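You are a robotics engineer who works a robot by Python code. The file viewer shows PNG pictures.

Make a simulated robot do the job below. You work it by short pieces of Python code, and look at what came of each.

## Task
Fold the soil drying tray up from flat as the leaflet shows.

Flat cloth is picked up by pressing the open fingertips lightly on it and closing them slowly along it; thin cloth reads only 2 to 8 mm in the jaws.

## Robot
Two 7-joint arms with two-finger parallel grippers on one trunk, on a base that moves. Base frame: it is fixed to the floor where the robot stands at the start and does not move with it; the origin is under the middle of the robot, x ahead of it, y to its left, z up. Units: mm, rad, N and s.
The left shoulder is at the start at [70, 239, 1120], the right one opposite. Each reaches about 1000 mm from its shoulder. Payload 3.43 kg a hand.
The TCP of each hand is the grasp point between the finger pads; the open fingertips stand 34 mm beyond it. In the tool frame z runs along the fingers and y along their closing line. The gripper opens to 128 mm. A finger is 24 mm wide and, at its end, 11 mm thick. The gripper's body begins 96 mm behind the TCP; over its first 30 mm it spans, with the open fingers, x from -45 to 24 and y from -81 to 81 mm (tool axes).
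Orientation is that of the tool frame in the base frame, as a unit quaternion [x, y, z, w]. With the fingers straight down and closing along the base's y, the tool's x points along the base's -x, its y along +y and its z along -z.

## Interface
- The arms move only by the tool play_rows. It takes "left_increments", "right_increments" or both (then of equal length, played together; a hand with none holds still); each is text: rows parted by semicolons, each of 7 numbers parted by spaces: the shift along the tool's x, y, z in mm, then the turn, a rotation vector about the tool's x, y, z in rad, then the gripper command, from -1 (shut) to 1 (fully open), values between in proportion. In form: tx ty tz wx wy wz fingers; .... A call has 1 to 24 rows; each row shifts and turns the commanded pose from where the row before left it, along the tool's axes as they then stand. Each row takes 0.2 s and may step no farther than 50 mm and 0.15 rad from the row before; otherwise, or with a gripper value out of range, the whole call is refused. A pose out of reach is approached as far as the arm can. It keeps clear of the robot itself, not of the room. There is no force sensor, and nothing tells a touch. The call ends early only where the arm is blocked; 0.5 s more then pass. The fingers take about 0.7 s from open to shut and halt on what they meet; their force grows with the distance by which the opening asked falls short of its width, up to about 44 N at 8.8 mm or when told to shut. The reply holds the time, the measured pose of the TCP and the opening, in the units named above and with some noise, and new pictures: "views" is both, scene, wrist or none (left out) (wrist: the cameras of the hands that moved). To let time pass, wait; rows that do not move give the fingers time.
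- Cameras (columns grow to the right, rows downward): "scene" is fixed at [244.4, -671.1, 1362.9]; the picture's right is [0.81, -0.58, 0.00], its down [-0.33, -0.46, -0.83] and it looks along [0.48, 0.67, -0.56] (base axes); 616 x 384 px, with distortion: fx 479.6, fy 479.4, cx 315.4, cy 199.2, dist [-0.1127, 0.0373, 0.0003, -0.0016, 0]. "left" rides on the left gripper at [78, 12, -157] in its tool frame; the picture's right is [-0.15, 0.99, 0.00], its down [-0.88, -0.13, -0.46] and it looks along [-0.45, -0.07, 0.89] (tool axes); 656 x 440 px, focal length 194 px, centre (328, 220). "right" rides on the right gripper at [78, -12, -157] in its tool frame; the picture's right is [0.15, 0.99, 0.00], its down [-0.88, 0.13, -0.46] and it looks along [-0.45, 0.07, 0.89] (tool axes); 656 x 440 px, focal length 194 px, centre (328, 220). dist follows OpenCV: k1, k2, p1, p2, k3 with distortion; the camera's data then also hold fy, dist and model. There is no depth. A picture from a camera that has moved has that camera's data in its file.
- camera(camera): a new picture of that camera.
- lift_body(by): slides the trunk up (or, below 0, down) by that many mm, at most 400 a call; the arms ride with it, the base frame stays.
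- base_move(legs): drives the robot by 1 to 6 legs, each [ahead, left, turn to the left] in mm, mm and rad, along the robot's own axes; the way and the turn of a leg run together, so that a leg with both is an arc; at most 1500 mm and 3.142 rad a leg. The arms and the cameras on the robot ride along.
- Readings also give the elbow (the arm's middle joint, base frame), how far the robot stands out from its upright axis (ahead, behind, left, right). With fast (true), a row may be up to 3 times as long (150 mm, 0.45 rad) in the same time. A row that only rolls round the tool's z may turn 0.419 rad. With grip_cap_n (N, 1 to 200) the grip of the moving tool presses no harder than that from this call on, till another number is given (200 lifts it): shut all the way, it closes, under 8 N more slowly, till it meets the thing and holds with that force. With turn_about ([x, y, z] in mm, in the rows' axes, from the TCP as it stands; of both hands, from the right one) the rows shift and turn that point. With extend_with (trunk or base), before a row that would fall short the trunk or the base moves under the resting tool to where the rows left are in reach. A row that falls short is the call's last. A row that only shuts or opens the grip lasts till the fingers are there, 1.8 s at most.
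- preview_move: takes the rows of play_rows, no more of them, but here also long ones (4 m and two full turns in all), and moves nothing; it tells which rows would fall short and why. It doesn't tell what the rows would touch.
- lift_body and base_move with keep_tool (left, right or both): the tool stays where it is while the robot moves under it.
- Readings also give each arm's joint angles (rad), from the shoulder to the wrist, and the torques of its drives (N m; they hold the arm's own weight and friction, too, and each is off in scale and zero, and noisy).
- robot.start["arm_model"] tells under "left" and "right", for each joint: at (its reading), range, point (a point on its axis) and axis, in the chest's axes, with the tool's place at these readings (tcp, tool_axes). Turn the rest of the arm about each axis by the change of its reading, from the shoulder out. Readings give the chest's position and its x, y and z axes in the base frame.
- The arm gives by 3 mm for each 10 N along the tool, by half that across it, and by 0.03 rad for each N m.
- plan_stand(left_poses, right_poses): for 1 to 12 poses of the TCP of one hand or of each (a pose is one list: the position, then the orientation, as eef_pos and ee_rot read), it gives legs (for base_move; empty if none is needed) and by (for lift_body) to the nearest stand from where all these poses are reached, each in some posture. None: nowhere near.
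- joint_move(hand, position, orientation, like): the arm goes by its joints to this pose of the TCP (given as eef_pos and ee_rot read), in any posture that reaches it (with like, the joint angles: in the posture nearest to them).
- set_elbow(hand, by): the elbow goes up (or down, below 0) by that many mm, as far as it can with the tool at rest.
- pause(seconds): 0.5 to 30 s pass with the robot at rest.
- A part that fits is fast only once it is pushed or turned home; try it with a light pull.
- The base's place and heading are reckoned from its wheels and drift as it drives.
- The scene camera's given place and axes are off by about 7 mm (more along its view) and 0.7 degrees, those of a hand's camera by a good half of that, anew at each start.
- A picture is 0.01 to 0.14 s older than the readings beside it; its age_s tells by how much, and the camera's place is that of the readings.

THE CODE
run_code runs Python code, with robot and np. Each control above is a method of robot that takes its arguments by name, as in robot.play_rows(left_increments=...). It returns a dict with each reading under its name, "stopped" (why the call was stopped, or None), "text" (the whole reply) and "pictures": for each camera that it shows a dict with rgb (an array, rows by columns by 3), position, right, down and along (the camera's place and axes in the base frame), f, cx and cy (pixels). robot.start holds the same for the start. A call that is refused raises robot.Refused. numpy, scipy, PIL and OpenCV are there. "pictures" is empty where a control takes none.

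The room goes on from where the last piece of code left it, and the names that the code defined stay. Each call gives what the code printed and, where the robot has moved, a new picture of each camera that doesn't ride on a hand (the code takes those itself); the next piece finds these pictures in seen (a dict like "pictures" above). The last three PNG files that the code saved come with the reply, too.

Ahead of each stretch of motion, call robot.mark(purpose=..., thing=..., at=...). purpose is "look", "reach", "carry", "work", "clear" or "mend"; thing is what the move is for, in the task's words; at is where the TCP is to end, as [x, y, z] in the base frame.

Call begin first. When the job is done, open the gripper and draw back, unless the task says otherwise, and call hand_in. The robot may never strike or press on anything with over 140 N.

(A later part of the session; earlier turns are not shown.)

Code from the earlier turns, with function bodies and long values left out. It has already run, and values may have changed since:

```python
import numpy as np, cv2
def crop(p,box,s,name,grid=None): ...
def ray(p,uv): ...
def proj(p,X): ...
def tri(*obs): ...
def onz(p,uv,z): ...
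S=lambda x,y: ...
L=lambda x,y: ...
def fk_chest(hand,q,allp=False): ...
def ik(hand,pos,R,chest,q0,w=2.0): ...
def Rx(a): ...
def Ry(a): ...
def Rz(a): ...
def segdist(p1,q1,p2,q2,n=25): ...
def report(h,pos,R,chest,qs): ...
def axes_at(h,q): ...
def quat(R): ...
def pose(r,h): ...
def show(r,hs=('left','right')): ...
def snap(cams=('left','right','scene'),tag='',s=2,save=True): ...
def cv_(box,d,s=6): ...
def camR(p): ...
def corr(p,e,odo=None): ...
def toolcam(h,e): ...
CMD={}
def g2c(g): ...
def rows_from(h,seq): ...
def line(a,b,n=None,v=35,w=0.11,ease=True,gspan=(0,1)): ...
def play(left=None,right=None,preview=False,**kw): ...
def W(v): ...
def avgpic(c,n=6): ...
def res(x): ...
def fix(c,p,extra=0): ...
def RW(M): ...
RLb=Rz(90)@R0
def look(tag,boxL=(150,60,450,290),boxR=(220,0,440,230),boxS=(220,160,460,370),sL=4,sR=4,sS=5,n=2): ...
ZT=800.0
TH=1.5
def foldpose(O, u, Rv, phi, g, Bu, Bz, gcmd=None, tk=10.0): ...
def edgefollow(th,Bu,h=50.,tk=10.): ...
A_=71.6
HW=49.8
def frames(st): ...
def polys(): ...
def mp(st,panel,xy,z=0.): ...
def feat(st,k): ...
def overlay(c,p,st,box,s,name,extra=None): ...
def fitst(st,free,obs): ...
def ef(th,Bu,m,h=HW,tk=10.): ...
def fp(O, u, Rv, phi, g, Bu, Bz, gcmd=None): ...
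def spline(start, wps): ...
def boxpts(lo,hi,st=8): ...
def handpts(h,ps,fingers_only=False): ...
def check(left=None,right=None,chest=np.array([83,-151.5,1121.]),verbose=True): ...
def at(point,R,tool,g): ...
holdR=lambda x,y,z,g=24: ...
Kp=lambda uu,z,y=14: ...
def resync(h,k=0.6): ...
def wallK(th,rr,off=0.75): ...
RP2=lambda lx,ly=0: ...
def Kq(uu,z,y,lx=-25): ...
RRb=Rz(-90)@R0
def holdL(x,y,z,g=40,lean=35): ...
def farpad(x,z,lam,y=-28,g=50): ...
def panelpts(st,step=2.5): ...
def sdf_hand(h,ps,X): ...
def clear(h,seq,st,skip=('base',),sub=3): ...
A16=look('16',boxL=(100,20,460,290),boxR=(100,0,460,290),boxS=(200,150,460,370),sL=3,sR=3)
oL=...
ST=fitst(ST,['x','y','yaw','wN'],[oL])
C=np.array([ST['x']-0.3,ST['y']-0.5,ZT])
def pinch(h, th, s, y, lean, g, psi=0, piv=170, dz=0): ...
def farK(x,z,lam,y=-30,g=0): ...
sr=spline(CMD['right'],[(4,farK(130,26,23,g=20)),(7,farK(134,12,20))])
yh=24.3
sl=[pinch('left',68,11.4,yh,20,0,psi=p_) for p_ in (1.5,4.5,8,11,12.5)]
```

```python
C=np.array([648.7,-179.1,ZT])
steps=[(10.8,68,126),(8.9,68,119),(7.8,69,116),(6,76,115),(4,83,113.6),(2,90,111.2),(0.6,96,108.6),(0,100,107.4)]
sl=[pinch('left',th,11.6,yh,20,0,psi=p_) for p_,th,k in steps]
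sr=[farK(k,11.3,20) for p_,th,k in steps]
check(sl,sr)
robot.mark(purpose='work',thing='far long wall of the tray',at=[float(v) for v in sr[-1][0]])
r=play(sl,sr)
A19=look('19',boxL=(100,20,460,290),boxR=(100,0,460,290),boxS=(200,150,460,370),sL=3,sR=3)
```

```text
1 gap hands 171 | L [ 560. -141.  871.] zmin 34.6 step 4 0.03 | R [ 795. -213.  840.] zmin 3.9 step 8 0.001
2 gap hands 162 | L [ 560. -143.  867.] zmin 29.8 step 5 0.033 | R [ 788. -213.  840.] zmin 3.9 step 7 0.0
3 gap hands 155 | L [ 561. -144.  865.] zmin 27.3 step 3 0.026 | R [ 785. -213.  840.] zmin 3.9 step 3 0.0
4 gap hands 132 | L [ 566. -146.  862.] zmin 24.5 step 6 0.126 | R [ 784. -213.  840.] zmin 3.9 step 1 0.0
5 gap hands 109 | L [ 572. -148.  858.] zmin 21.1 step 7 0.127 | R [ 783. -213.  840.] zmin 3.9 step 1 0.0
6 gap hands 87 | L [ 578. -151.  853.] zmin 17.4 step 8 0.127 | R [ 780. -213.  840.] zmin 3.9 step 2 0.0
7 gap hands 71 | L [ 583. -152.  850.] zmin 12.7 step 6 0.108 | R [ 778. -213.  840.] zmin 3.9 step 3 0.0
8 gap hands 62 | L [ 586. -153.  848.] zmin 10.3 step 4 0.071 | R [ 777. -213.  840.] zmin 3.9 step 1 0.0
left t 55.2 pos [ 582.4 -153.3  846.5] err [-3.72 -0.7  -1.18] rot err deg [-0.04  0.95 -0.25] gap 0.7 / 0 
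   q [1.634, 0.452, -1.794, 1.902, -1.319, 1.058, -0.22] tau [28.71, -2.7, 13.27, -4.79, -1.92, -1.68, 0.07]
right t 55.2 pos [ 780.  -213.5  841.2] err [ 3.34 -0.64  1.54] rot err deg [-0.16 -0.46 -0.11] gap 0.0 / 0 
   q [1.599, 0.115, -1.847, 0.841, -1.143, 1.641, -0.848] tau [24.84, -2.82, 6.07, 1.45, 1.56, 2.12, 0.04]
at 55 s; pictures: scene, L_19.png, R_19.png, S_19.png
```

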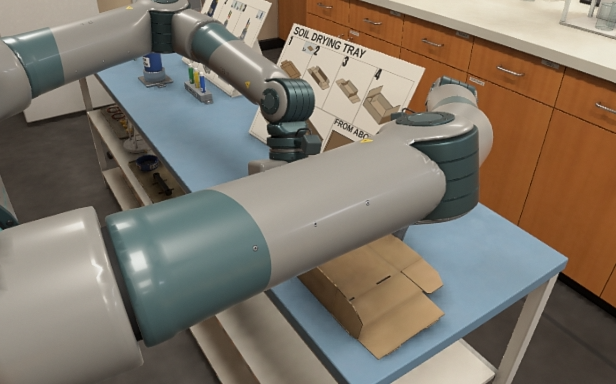

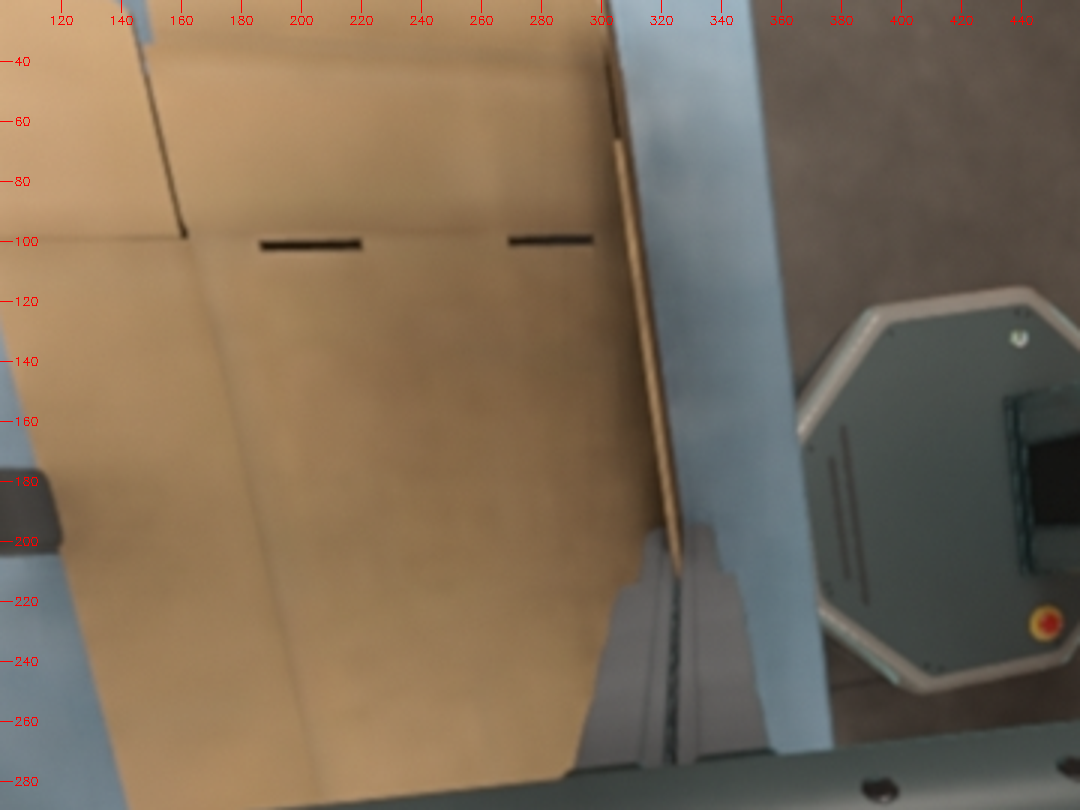

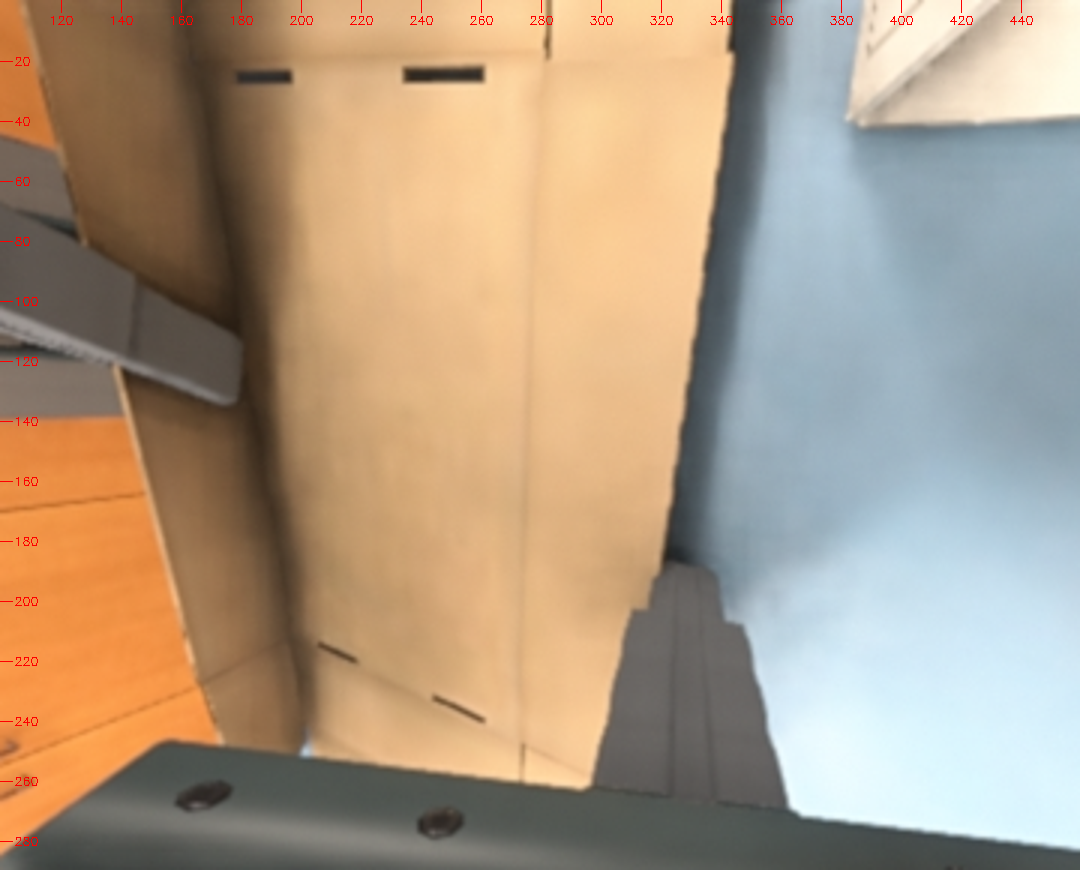

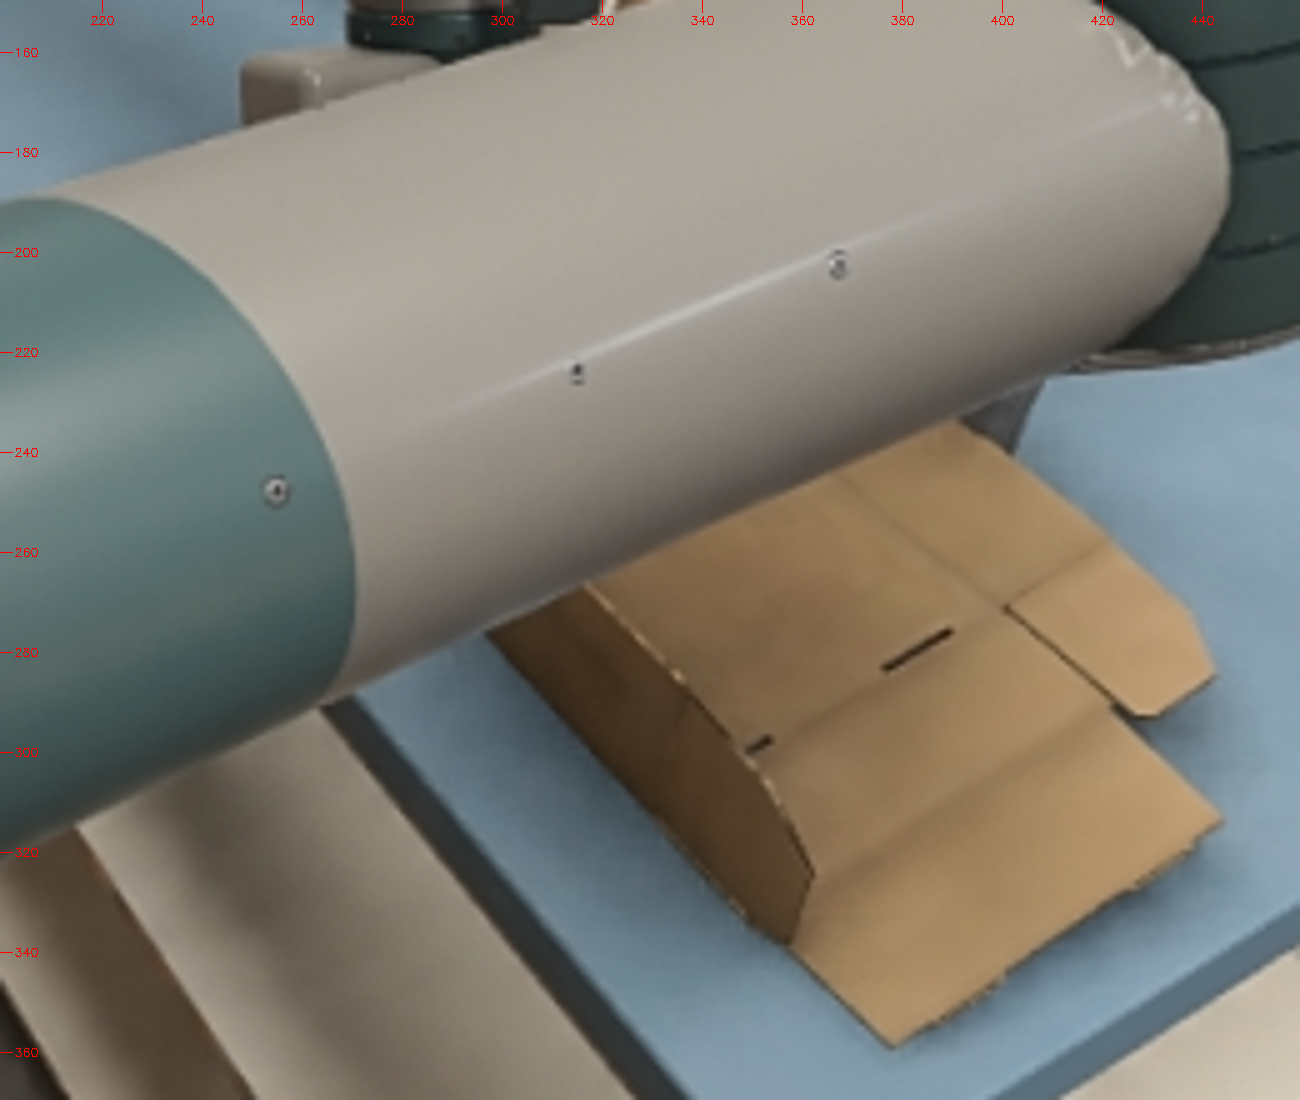

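```python
oL=('left',A19['left'],cv_((100,20),dict(wRN=(618,141),sRF=(311,245),sRN=(551,240),bRF=(185,238)),3))
oR=('right',A19['right'],cv_((100,0),dict(bLF=(548,58),sLF=(444,74),sLN=(264,77),wLF=(734,54),sRN=(337,653),sRF=(459,709),bRF=(524,743),wRN=(199,685)),3))
oS=('scene',A19['scene'],cv_((200,150),dict(iRN=(894,1048),iRF=(1225,822),eRF=(1216,675),sRF=(918,650),bRF=(1004,606),wRF=(1112,540),wRN=(687,683),eRN=(814,874)),5))
S19=fitst(ST,['x','y','yaw','wN','wF','ty','tx','dz'],[oL,oR,oS])
print(mp(S19,'wF',(HW,-30)),mp(S19,'wF',(0,-30)),mp(S19,'wN',(0,0)))
p,R=pose(r,'right');print('K',p+R@[0,-11,34])
overlay('scene',A19['scene'],S19,(200,150,460,370),5,'a.png');overlay('right',A19['right'],S19,(100,0,460,290),3,'b.png')
```

```text
{'x': 643.7, 'y': -181.2, 'yaw': -1.9, 'wN': 108.7, 'eRN': 0.0, 'eLN': 0.0, 'wF': 1.5, 'ty': -6.1, 'tx': -0.4, 'dz': 7.3} rms px 0.71 max 1.5
[ 763.15 -215.24  822.38] [ 713.81 -213.57  815.84] [ 572.53 -178.78  800.48]
K [ 758.27 -212.89  812.84]
at 55 s; pictures: a.png, b.png
```

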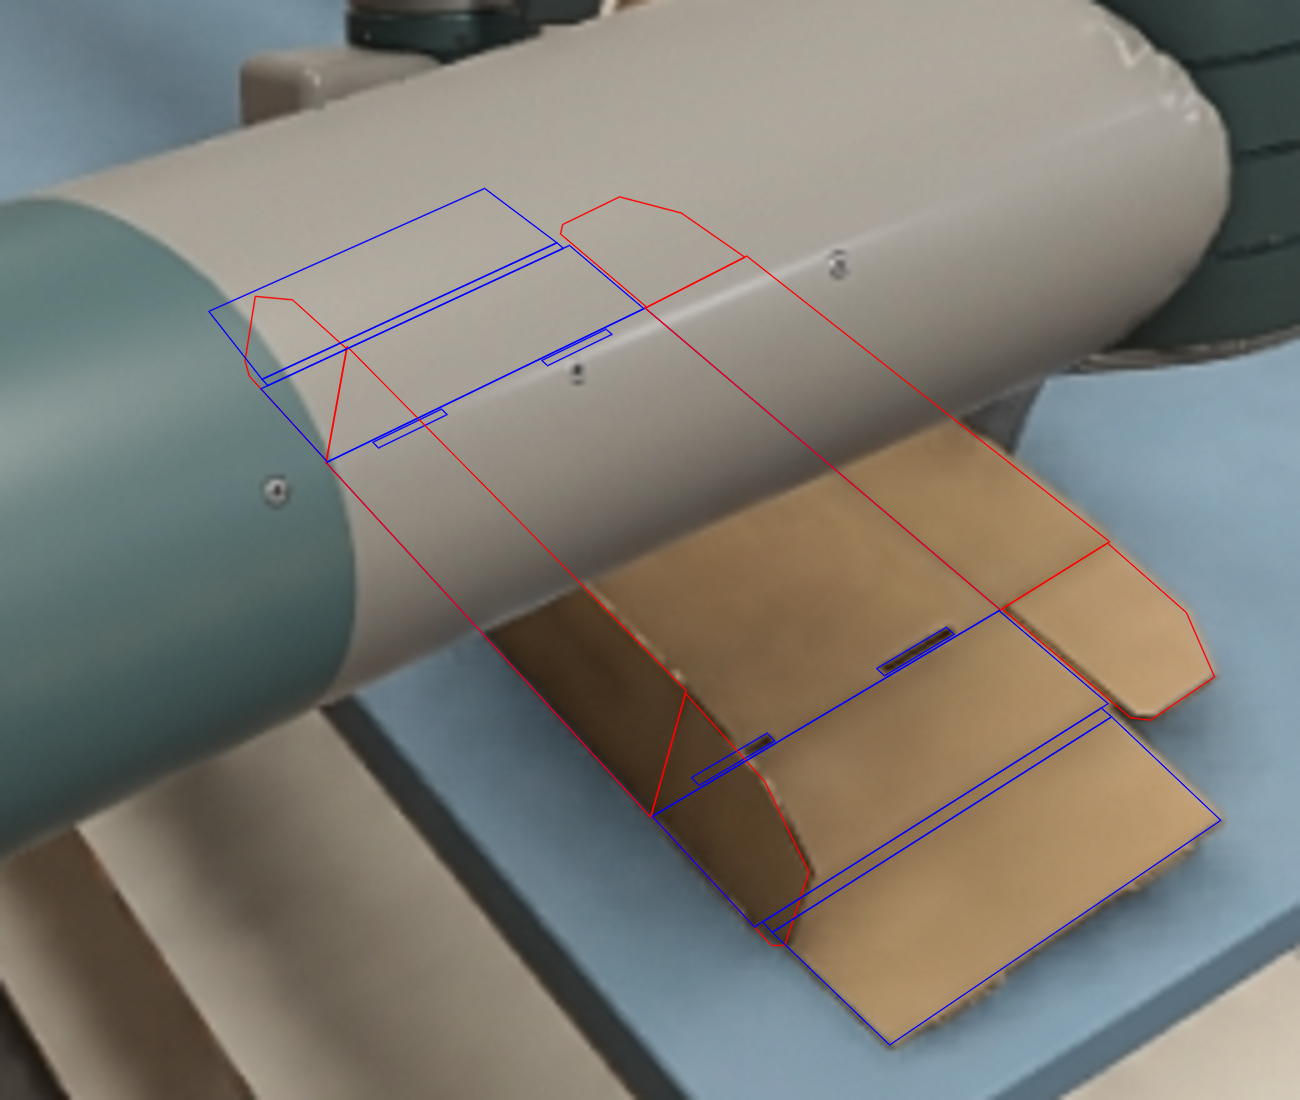

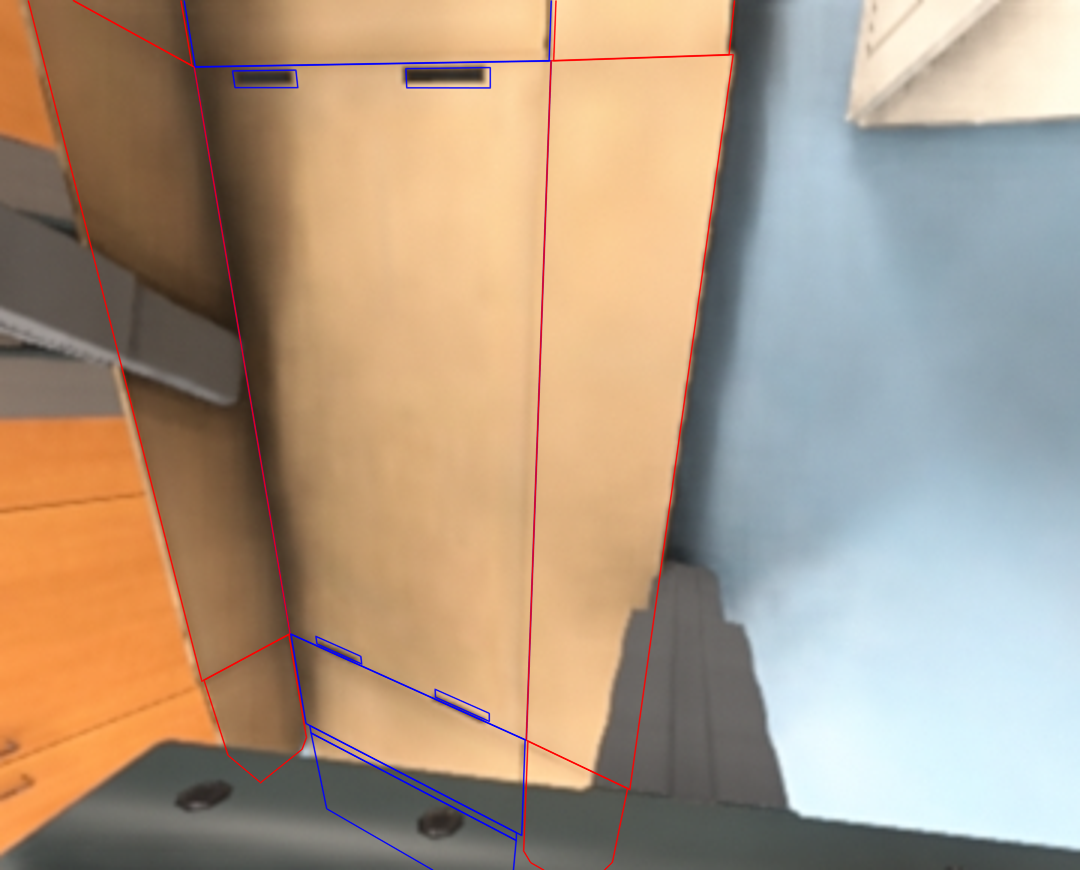

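```python
Kw=CMD['right'][0]+CMD['right'][1]@np.array([0,-10.5,34])
C=np.array([641.0,-180.5,ZT]);YAW=-1.9
k0=Rz(-YAW)@(Kw-C);print('K in tray frame',k0)
def span(xo,zi,g,gc,roll,lean,y):
    R=RW(Ry(roll)@Rx(-lean)@RLb);p=W([xo,y,0])-R@np.array([-12,g/2,34.])
    p[2]+=ZT+zi-(p+R@np.array([-12,-g/2-11,34.]))[2];return (p,R,gc)
yh=26
sl=[span(-69.5,13,2,14,9,21,yh),span(-71,16,13,36,7,24,yh),span(-72.5,19,34,58,5.5,27,yh),span(-73,20,56,78,4,30,yh),span(-73.5,19,76,88,3,32,yh),span(-73.5,16,88,88,3,32,yh),
    span(-73.3,11,88,88,3,32,yh),span(-73.3,6,88,88,3,32,yh),span(-73.3,1,88,88,3,32,yh),span(-73.3,-3.5,88,88,3,32,yh)]
sr=[farK(k0[0]-d,k0[2]+dz,20,y=k0[1]) for d,dz in ((0,0),(0,0),(0,0),(0,0),(0,0),(0.3,0),(1.5,0),(3.8,0),(6.3,0.3),(7.5,1.2))]
check(sl,sr)
robot.mark(purpose='work',thing='far long wall of the tray',at=[float(v) for v in sl[-1][0]])
r=play(sl,sr)
A20=look('20',boxL=(100,20,460,290),boxR=(100,0,460,290),boxS=(200,150,460,370),sL=3,sR=3)
```

```text
K in tray frame [115.17 -27.93  11.3 ]
1 gap hands 70 | L [ 579. -151.  850.] zmin 12.1 step 8 0.025 | R [ 777. -213.  840.] zmin 3.9 step 0 0.004
2 gap hands 74 | L [ 582. -150.  854.] zmin 14.6 step 5 0.063 | R [ 777. -213.  840.] zmin 3.9 step 0 0.0
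3 gap hands 74 | L [ 590. -148.  857.] zmin 17.8 step 9 0.059 | R [ 777. -213.  840.] zmin 3.9 step 0 0.0
4 gap hands 73 | L [ 600. -146.  858.] zmin 19.2 step 10 0.059 | R [ 777. -213.  840.] zmin 3.9 step 0 0.0
5 gap hands 73 | L [ 608. -146.  857.] zmin 18.7 step 9 0.039 | R [ 777. -213.  840.] zmin 3.9 step 0 0.0
6 gap hands 70 | L [ 614. -146.  854.] zmin 16.0 step 7 0.0 | R [ 776. -213.  840.] zmin 3.9 step 0 0.0
7 gap hands 71 | L [ 615. -146.  849.] zmin 11.0 step 5 0.0 | R [ 775. -213.  840.] zmin 3.9 step 1 0.0
8 gap hands 71 | L [ 615. -146.  844.] zmin 6.0 step 5 0.0 | R [ 773. -213.  840.] zmin 3.9 step 2 0.0
9 gap hands 72 | L [ 615. -146.  839.] zmin 1.0 step 5 0.0 | R [ 770. -213.  840.] zmin 4.2 step 3 0.0
10 gap hands 74 | L [ 615. -146.  835.] zmin -3.5 step 4 0.0 | R [ 769. -213.  841.] zmin 5.1 step 2 0.0
left t 57.6 pos [ 614.5 -147.3  838.6] err [-0.12 -1.53  4.08] rot err deg [-0.43  0.41 -0.33] gap 88.8 / 88 
   q [1.532, 0.572, -1.751, 1.923, -1.443, 0.866, -0.332] tau [21.23, -0.94, 8.24, -3.25, -1.58, 0.04, 0.22]
right t 57.6 pos [ 769.6 -212.4  841.5] err [0.44 0.3  0.64] rot err deg [ 0.07 -0.37 -0.01] gap 0.0 / 0 
   q [1.604, 0.133, -1.864, 0.897, -1.127, 1.613, -0.82] tau [26.95, -1.83, 6.51, 0.07, 1.11, 1.51, 0.02]
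at 58 s; pictures: scene, L_20.png, R_20.png, S_20.png
```

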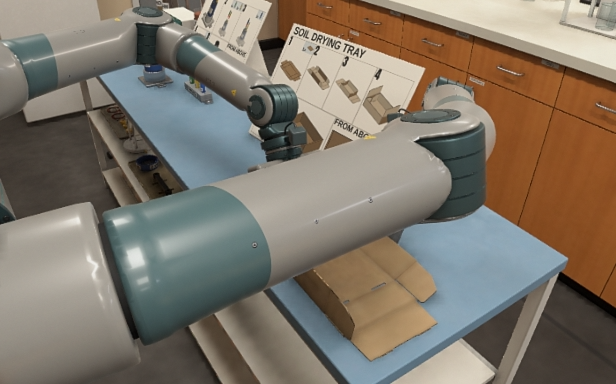

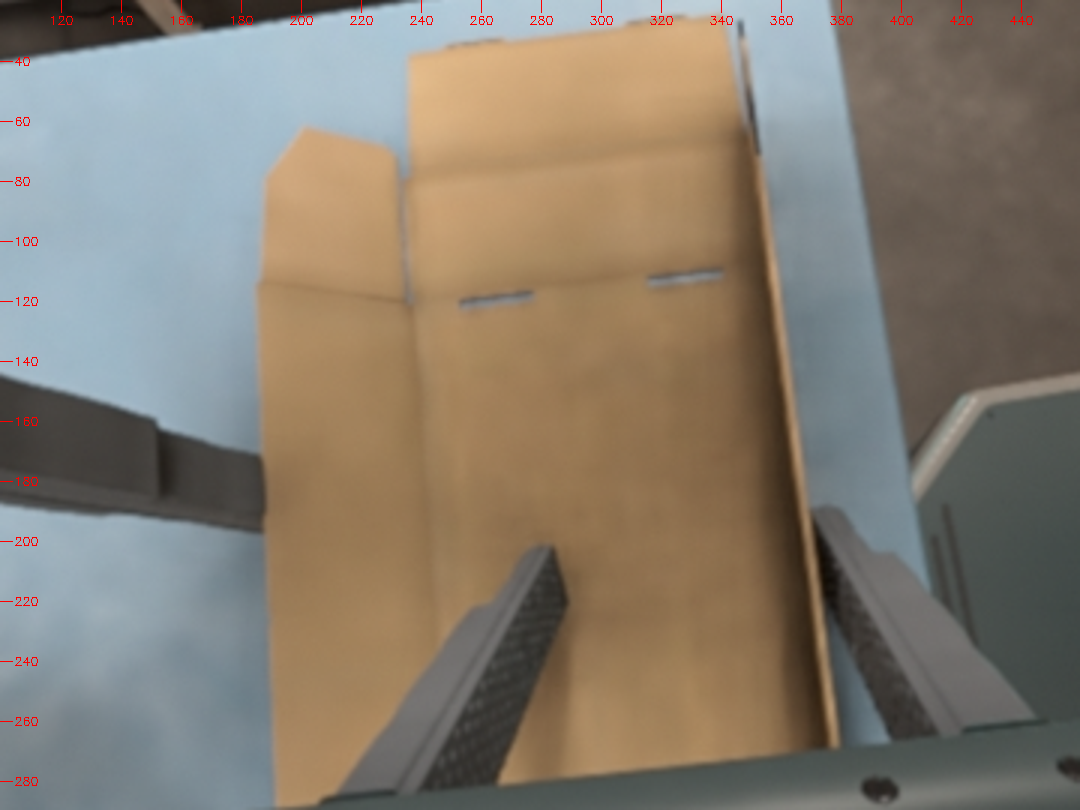

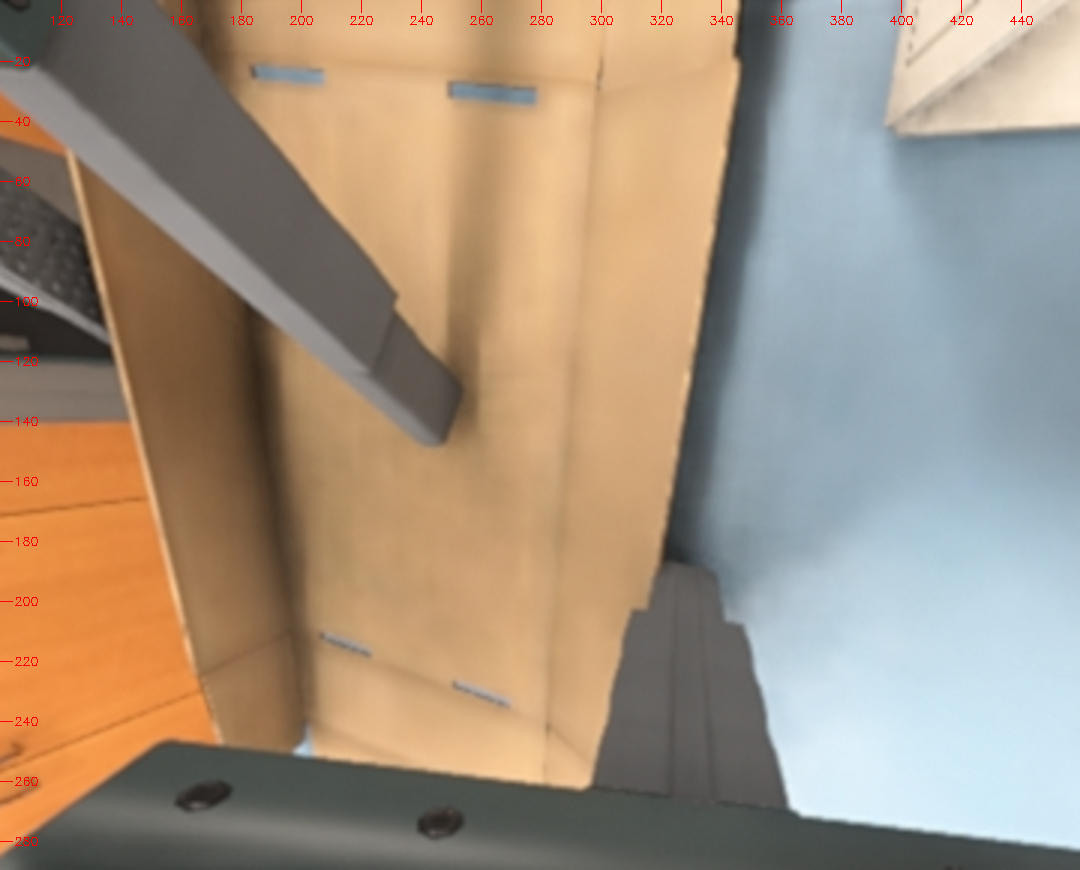

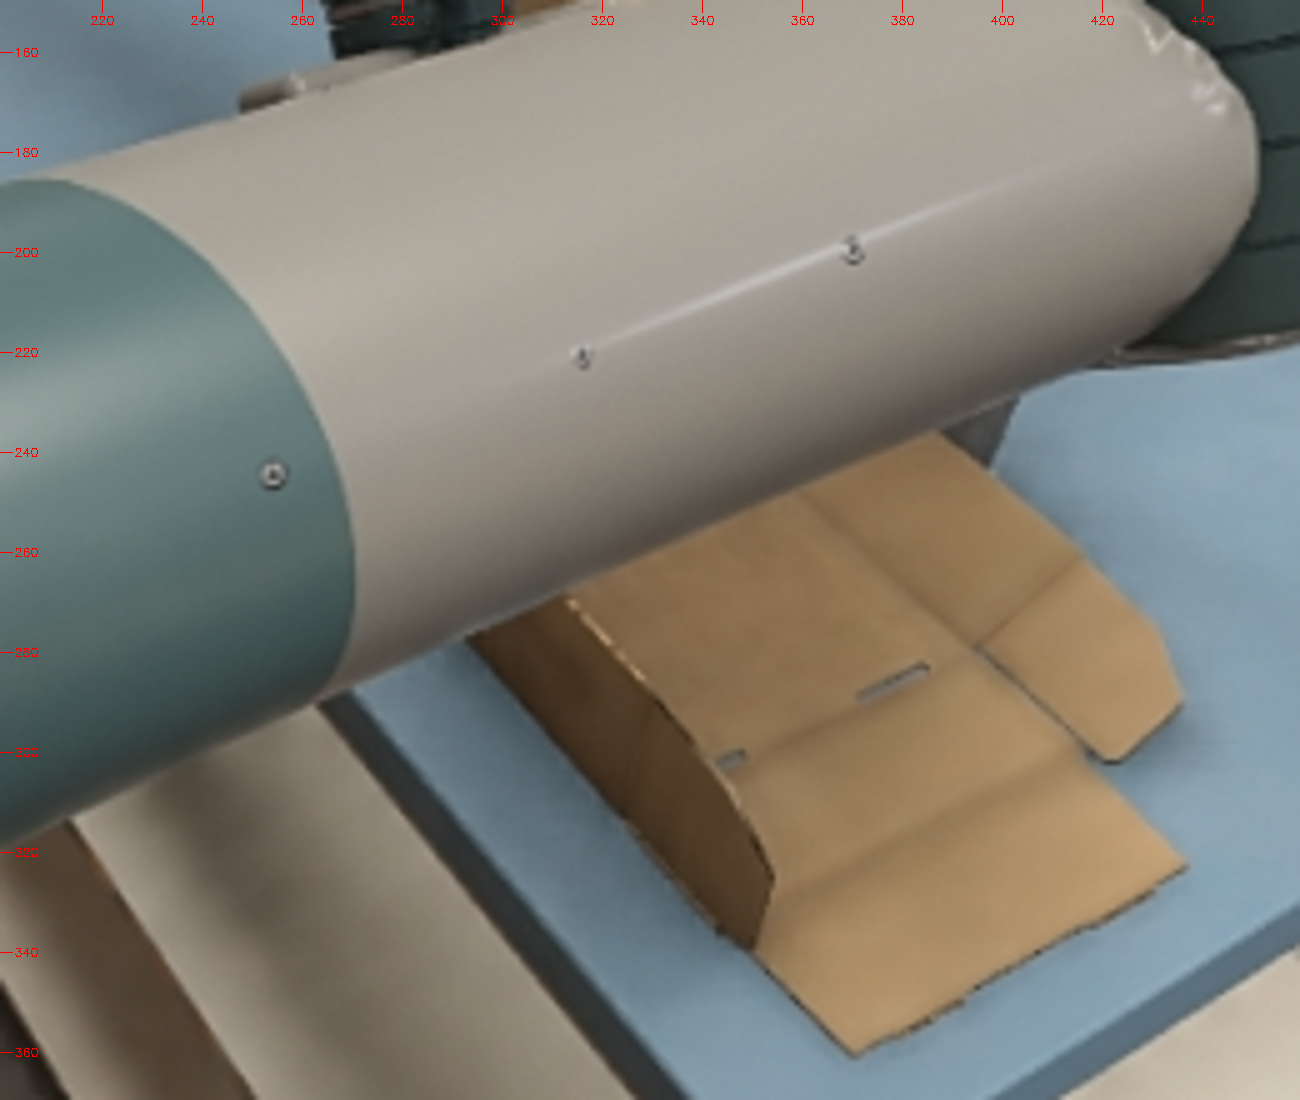

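```python
oL=('left',A20['left'],cv_((100,20),dict(wRN=(757,155),sRF=(497,300),sRN=(686,277),bRF=(410,305),wRF=(257,282),eRF=(305,126),iRF=(409,55)),3))
oR=('right',A20['right'],cv_((100,0),dict(bLF=(599,90),sLF=(493,93),sLN=(288,74),wLF=(741,58),sRN=(346,644),sRF=(482,693),bRF=(548,724),wRN=(201,678)),3))
oS=('scene',A20['scene'],cv_((200,150),dict(iRN=(855,1056),iRF=(1189,866),eRF=(1185,701),sRF=(894,681),bRF=(974,648),wRF=(1084,553),eRN=(775,880)),5))
for o in (oL,oR,oS): fitst(ST,['x','y','yaw','wN','wF'],[o])
ST=fitst(ST,['x','y','yaw','wN','wF'],[oL,oR])
p,R=pose(r,'right');K=p+R@[0,-11,34];print('K',K,Rz(-ST['yaw'])@(K-mp(ST,'wF',(0,0))),'edge',mp(ST,'wF',(HW,-28)))
```

```text
{'x': 637.3, 'y': -178.6, 'yaw': -2.8, 'wN': 102.6, 'eRN': 0.0, 'eLN': 0.0, 'wF': 26.9} rms px 0.36 max 0.9
{'x': 640.6, 'y': -178.2, 'yaw': -3.4, 'wN': 101.6, 'eRN': 0.0, 'eLN': 0.0, 'wF': 26.7} rms px 0.47 max 0.9
{'x': 638.1, 'y': -178.8, 'yaw': -2.9, 'wN': 101.7, 'eRN': 0.0, 'eLN': 0.0, 'wF': 27.0} rms px 0.21 max 0.6
{'x': 639.7, 'y': -178.1, 'yaw': -3.5, 'wN': 101.7, 'eRN': 0.0, 'eLN': 0.0, 'wF': 26.0} rms px 0.74 max 1.7
K [ 747.83 -211.64  813.17] [ 38.34 -26.81  12.42] edge [ 754.16 -213.21  822.6 ]
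at 58 s; pictures: none, as the robot has not moved
```

```python
C=np.array([ST['x'],ST['y'],ZT]);YAW=ST['yaw']
def fK(uu,z,y=-27,lam=20):return farK(A_-uu,z,lam,y=y)
Ks=[(-35.5,17.5),(-29,23.5),(-21,28.4)]+[wallK(t,rr) for t,rr in [(70,34),(83,35),(96,36),(107,36),(112,36)]]
sr=[fK(a,b) for a,b in Ks]
sr2=[fK(*wallK(100,37)),fK(*wallK(80,38),y=-30),fK(*wallK(60,38),y=-42),fK(-24,26,y=-66)]
check(None,sr+sr2)
robot.mark(purpose='work',thing='far long wall of the tray',at=[float(v) for v in sr[-1][0]])
r=play(None,sr)
A21a={c:avgpic(c,1) for c in ('left','right')}
h0=CMD['left'];uL=Rz(YAW)@np.array([1.,0,0])
sl=[h0,(h0[0]-3*uL,h0[1],96),(h0[0]-7*uL,h0[1],102)]
robot.mark(purpose='reach',thing='far right ear of the tray',at=[float(v) for v in sr2[-1][0]])
r=play(sl,sr2)
A21=look('21',boxL=(100,20,460,290),boxR=(100,0,460,290),boxS=(200,150,460,370),sL=3,sR=3)
```

```text
1 gap hands 75 | L [ 615. -146.  835.] zmin -3.5 step 0 0.0 | R [ 766. -213.  846.] zmin 10.1 step 6 0.028
2 gap hands 76 | L [ 615. -146.  835.] zmin -3.5 step 0 0.0 | R [ 760. -213.  852.] zmin 16.1 step 9 0.0
3 gap hands 70 | L [ 615. -146.  835.] zmin -3.5 step 0 0.0 | R [ 752. -212.  857.] zmin 21.0 step 9 0.0
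4 gap hands 63 | L [ 615. -146.  835.] zmin -3.5 step 0 0.0 | R [ 743. -212.  861.] zmin 25.1 step 10 0.0
5 gap hands 57 | L [ 615. -146.  835.] zmin -3.5 step 0 0.0 | R [ 736. -211.  864.] zmin 28.0 step 8 0.0
6 gap hands 51 | L [ 615. -146.  835.] zmin -3.5 step 0 0.0 | R [ 728. -211.  865.] zmin 29.3 step 8 0.0
7 gap hands 45 | L [ 615. -146.  835.] zmin -3.5 step 0 0.0 | R [ 721. -210.  864.] zmin 28.0 step 7 0.0
8 gap hands 43 | L [ 615. -146.  835.] zmin -3.5 step 0 0.0 | R [ 718. -210.  863.] zmin 27.1 step 3 0.0
9 gap hands 49 | L [ 615. -146.  835.] zmin -3.5 step 0 0.0 | R [ 725. -210.  866.] zmin 30.0 step 8 0.0
10 gap hands 61 | L [ 615. -146.  835.] zmin -3.5 step 0 0.0 | R [ 738. -214.  866.] zmin 30.7 step 13 0.0
11 gap hands 76 | L [ 615. -146.  835.] zmin -3.5 step 0 0.0 | R [ 750. -227.  862.] zmin 25.9 step 18 0.0
12 gap hands 90 | L [ 615. -146.  835.] zmin -3.5 step 0 0.0 | R [ 753. -251.  854.] zmin 18.6 step 25 0.0
right t 59.9 pos [ 717.2 -210.6  863.4] err [-1.04 -0.59  0.63] rot err deg [-0.03 -0.53  0.13] gap 0.0 / 0 
   q [1.662, 0.248, -1.848, 1.22, -1.117, 1.55, -0.602] tau [25.85, 0.23, 7.52, 0.37, 0.76, 1.02, 0.17]
left t 61.9 pos [ 611.5 -148.   837.5] err [ 3.87 -2.66  2.98] rot err deg [-0.36 -1.34 -0.25] gap 102.3 / 102 
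   q [1.536, 0.579, -1.759, 1.957, -1.496, 0.848, -0.293] tau [19.46, -3.95, 7.53, 1.13, 0.8, 0.71, 0.48]
right t 61.9 pos [ 752.5 -251.3  855.4] err [-0.08 -0.11  1.04] rot err deg [ 0.21 -0.3   0.09] gap 0.0 / 0 
   q [1.634, 0.258, -1.848, 1.07, -1.134, 1.6, -0.747] tau [26.94, -0.18, 6.81, -1.48, 0.22, 0.41, 0.11]
at 62 s; pictures: scene, L_21.png, R_21.png, S_21.png
```

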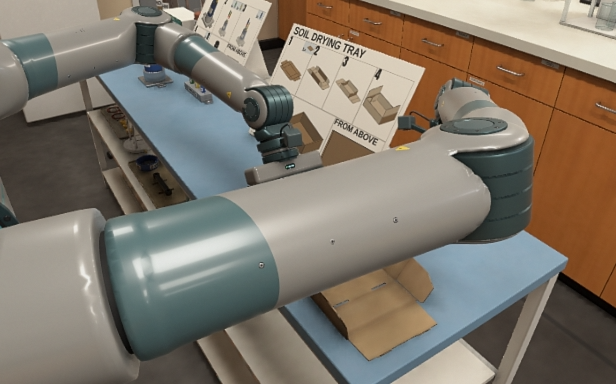

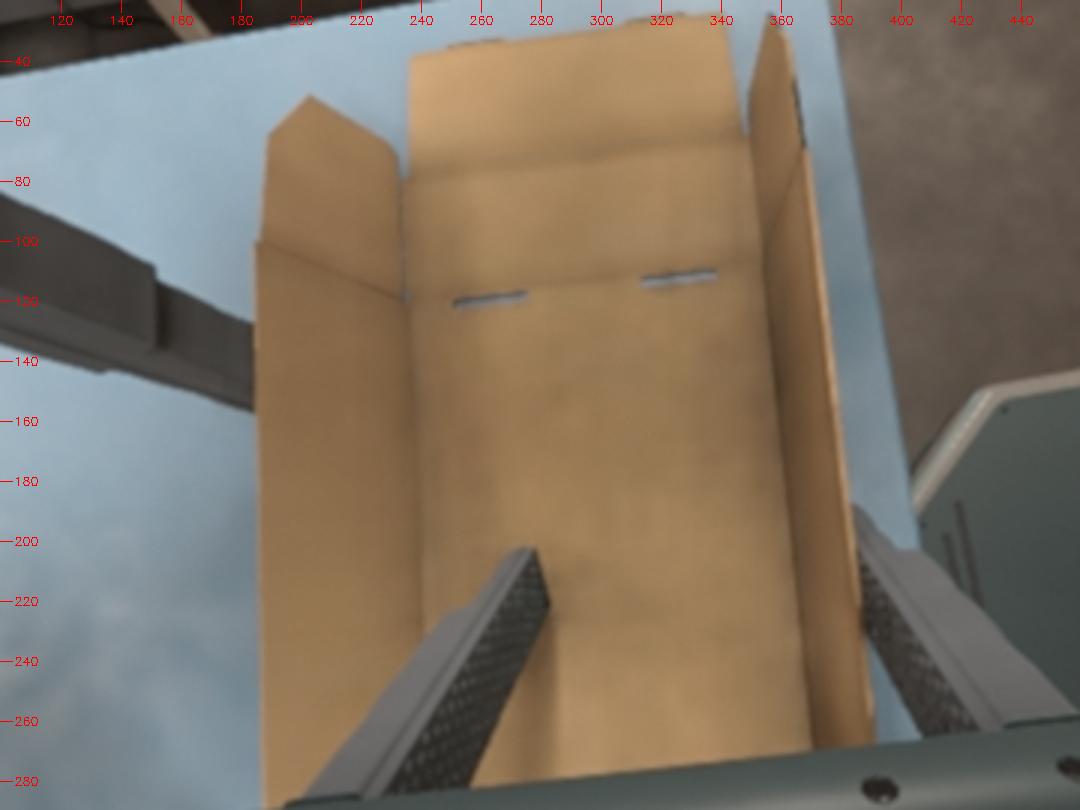

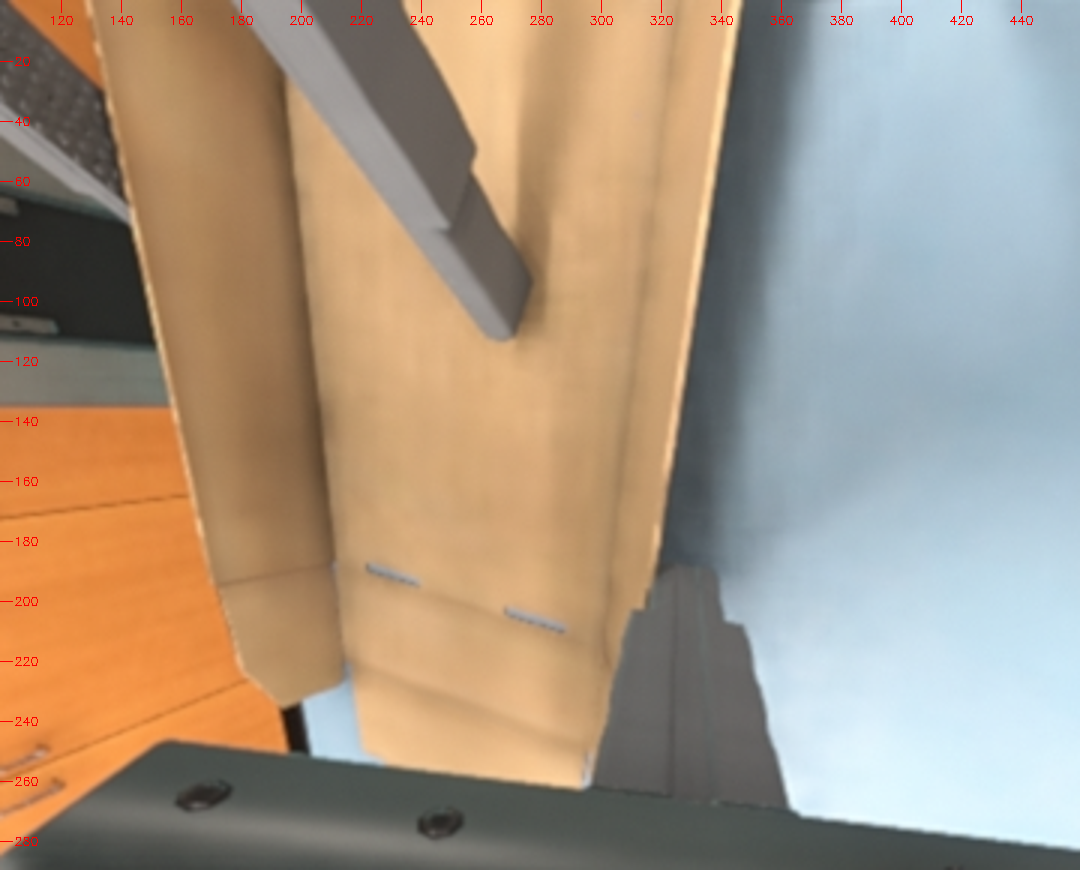

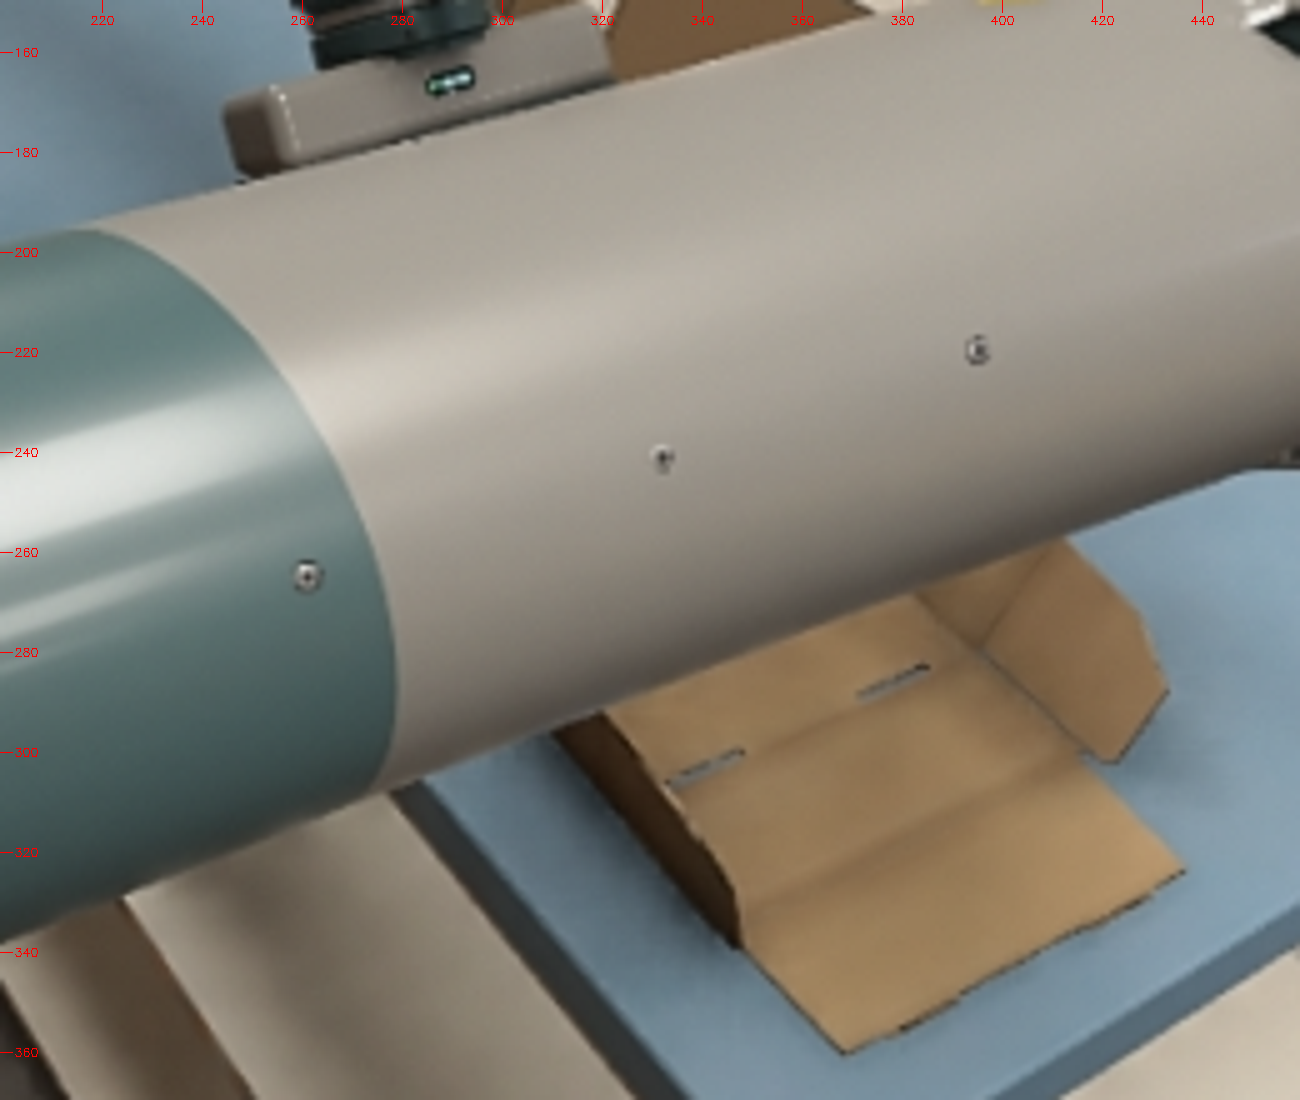

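```python
oL=('left',A21['left'],cv_((100,20),dict(wRN=(806,149),sRF=(491,300),sRN=(679,277),bRF=(407,302),wRF=(255,241),eRF=(310,94),iRF=(410,57),eRN=(772,14)),3))
oR=('right',A21['right'],cv_((100,0),dict(sRN=(393,574),sRF=(535,620),bRN=(334,565),wRN=(216,585),eRN=(281,707),iRN=(361,748)),3))
oS=('scene',A21['scene'],cv_((200,150),dict(iRN=(845,1054),iRF=(1187,870),eRF=(1171,690),sRF=(894,681),sRN=(705,767),bRF=(976,648)),5))
for o in (oL,oR,oS): fitst(ST,['x','y','yaw','wN','wF'],[o])
ST=fitst(ST,['x','y','yaw','wN','wF'],[oL,oR,oS])
p,R=pose(r,'right');K=p+R@[0,-11,34];print('K',K,Rz(-ST['yaw'])@(K-mp(ST,'wF',(0,0))))
print(sdf_hand('right',(p,R,0),panelpts(ST,1)['wF']).min())
p,R=pose(r,'left');print(sdf_hand('left',(p,R,102.3),panelpts(ST,1)['wN']).min())
crop(A21a['left'],(100,20,460,290),3,'a.png',20)
overlay('left',A21['left'],ST,(100,20,460,290),3,'b.png')
```

```text
{'x': 639.8, 'y': -176.4, 'yaw': -4.2, 'wN': 82.5, 'eRN': 0.0, 'eLN': 0.0, 'wF': 54.7} rms px 0.48 max 1.1
{'x': 641.2, 'y': -179.4, 'yaw': -4.9, 'wN': 81.7, 'eRN': 0.0, 'eLN': 0.0, 'wF': 26.0} rms px 0.53 max 1.2
{'x': 640.1, 'y': -178.3, 'yaw': -4.0, 'wN': 99.1, 'eRN': 0.0, 'eLN': 0.0, 'wF': 51.5} rms px 0.24 max 0.5
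{'x': 640.1, 'y': -177.5, 'yaw': -4.2, 'wN': 81.9, 'eRN': 0.0, 'eLN': 0.0, 'wF': 53.1} rms px 0.75 max 1.8
K [ 730.72 -249.89  827.1 ] [ 24.11 -65.61  26.35]
-1.0819597444308027
2.5720357412406636
at 62 s; pictures: a.png, b.png
```

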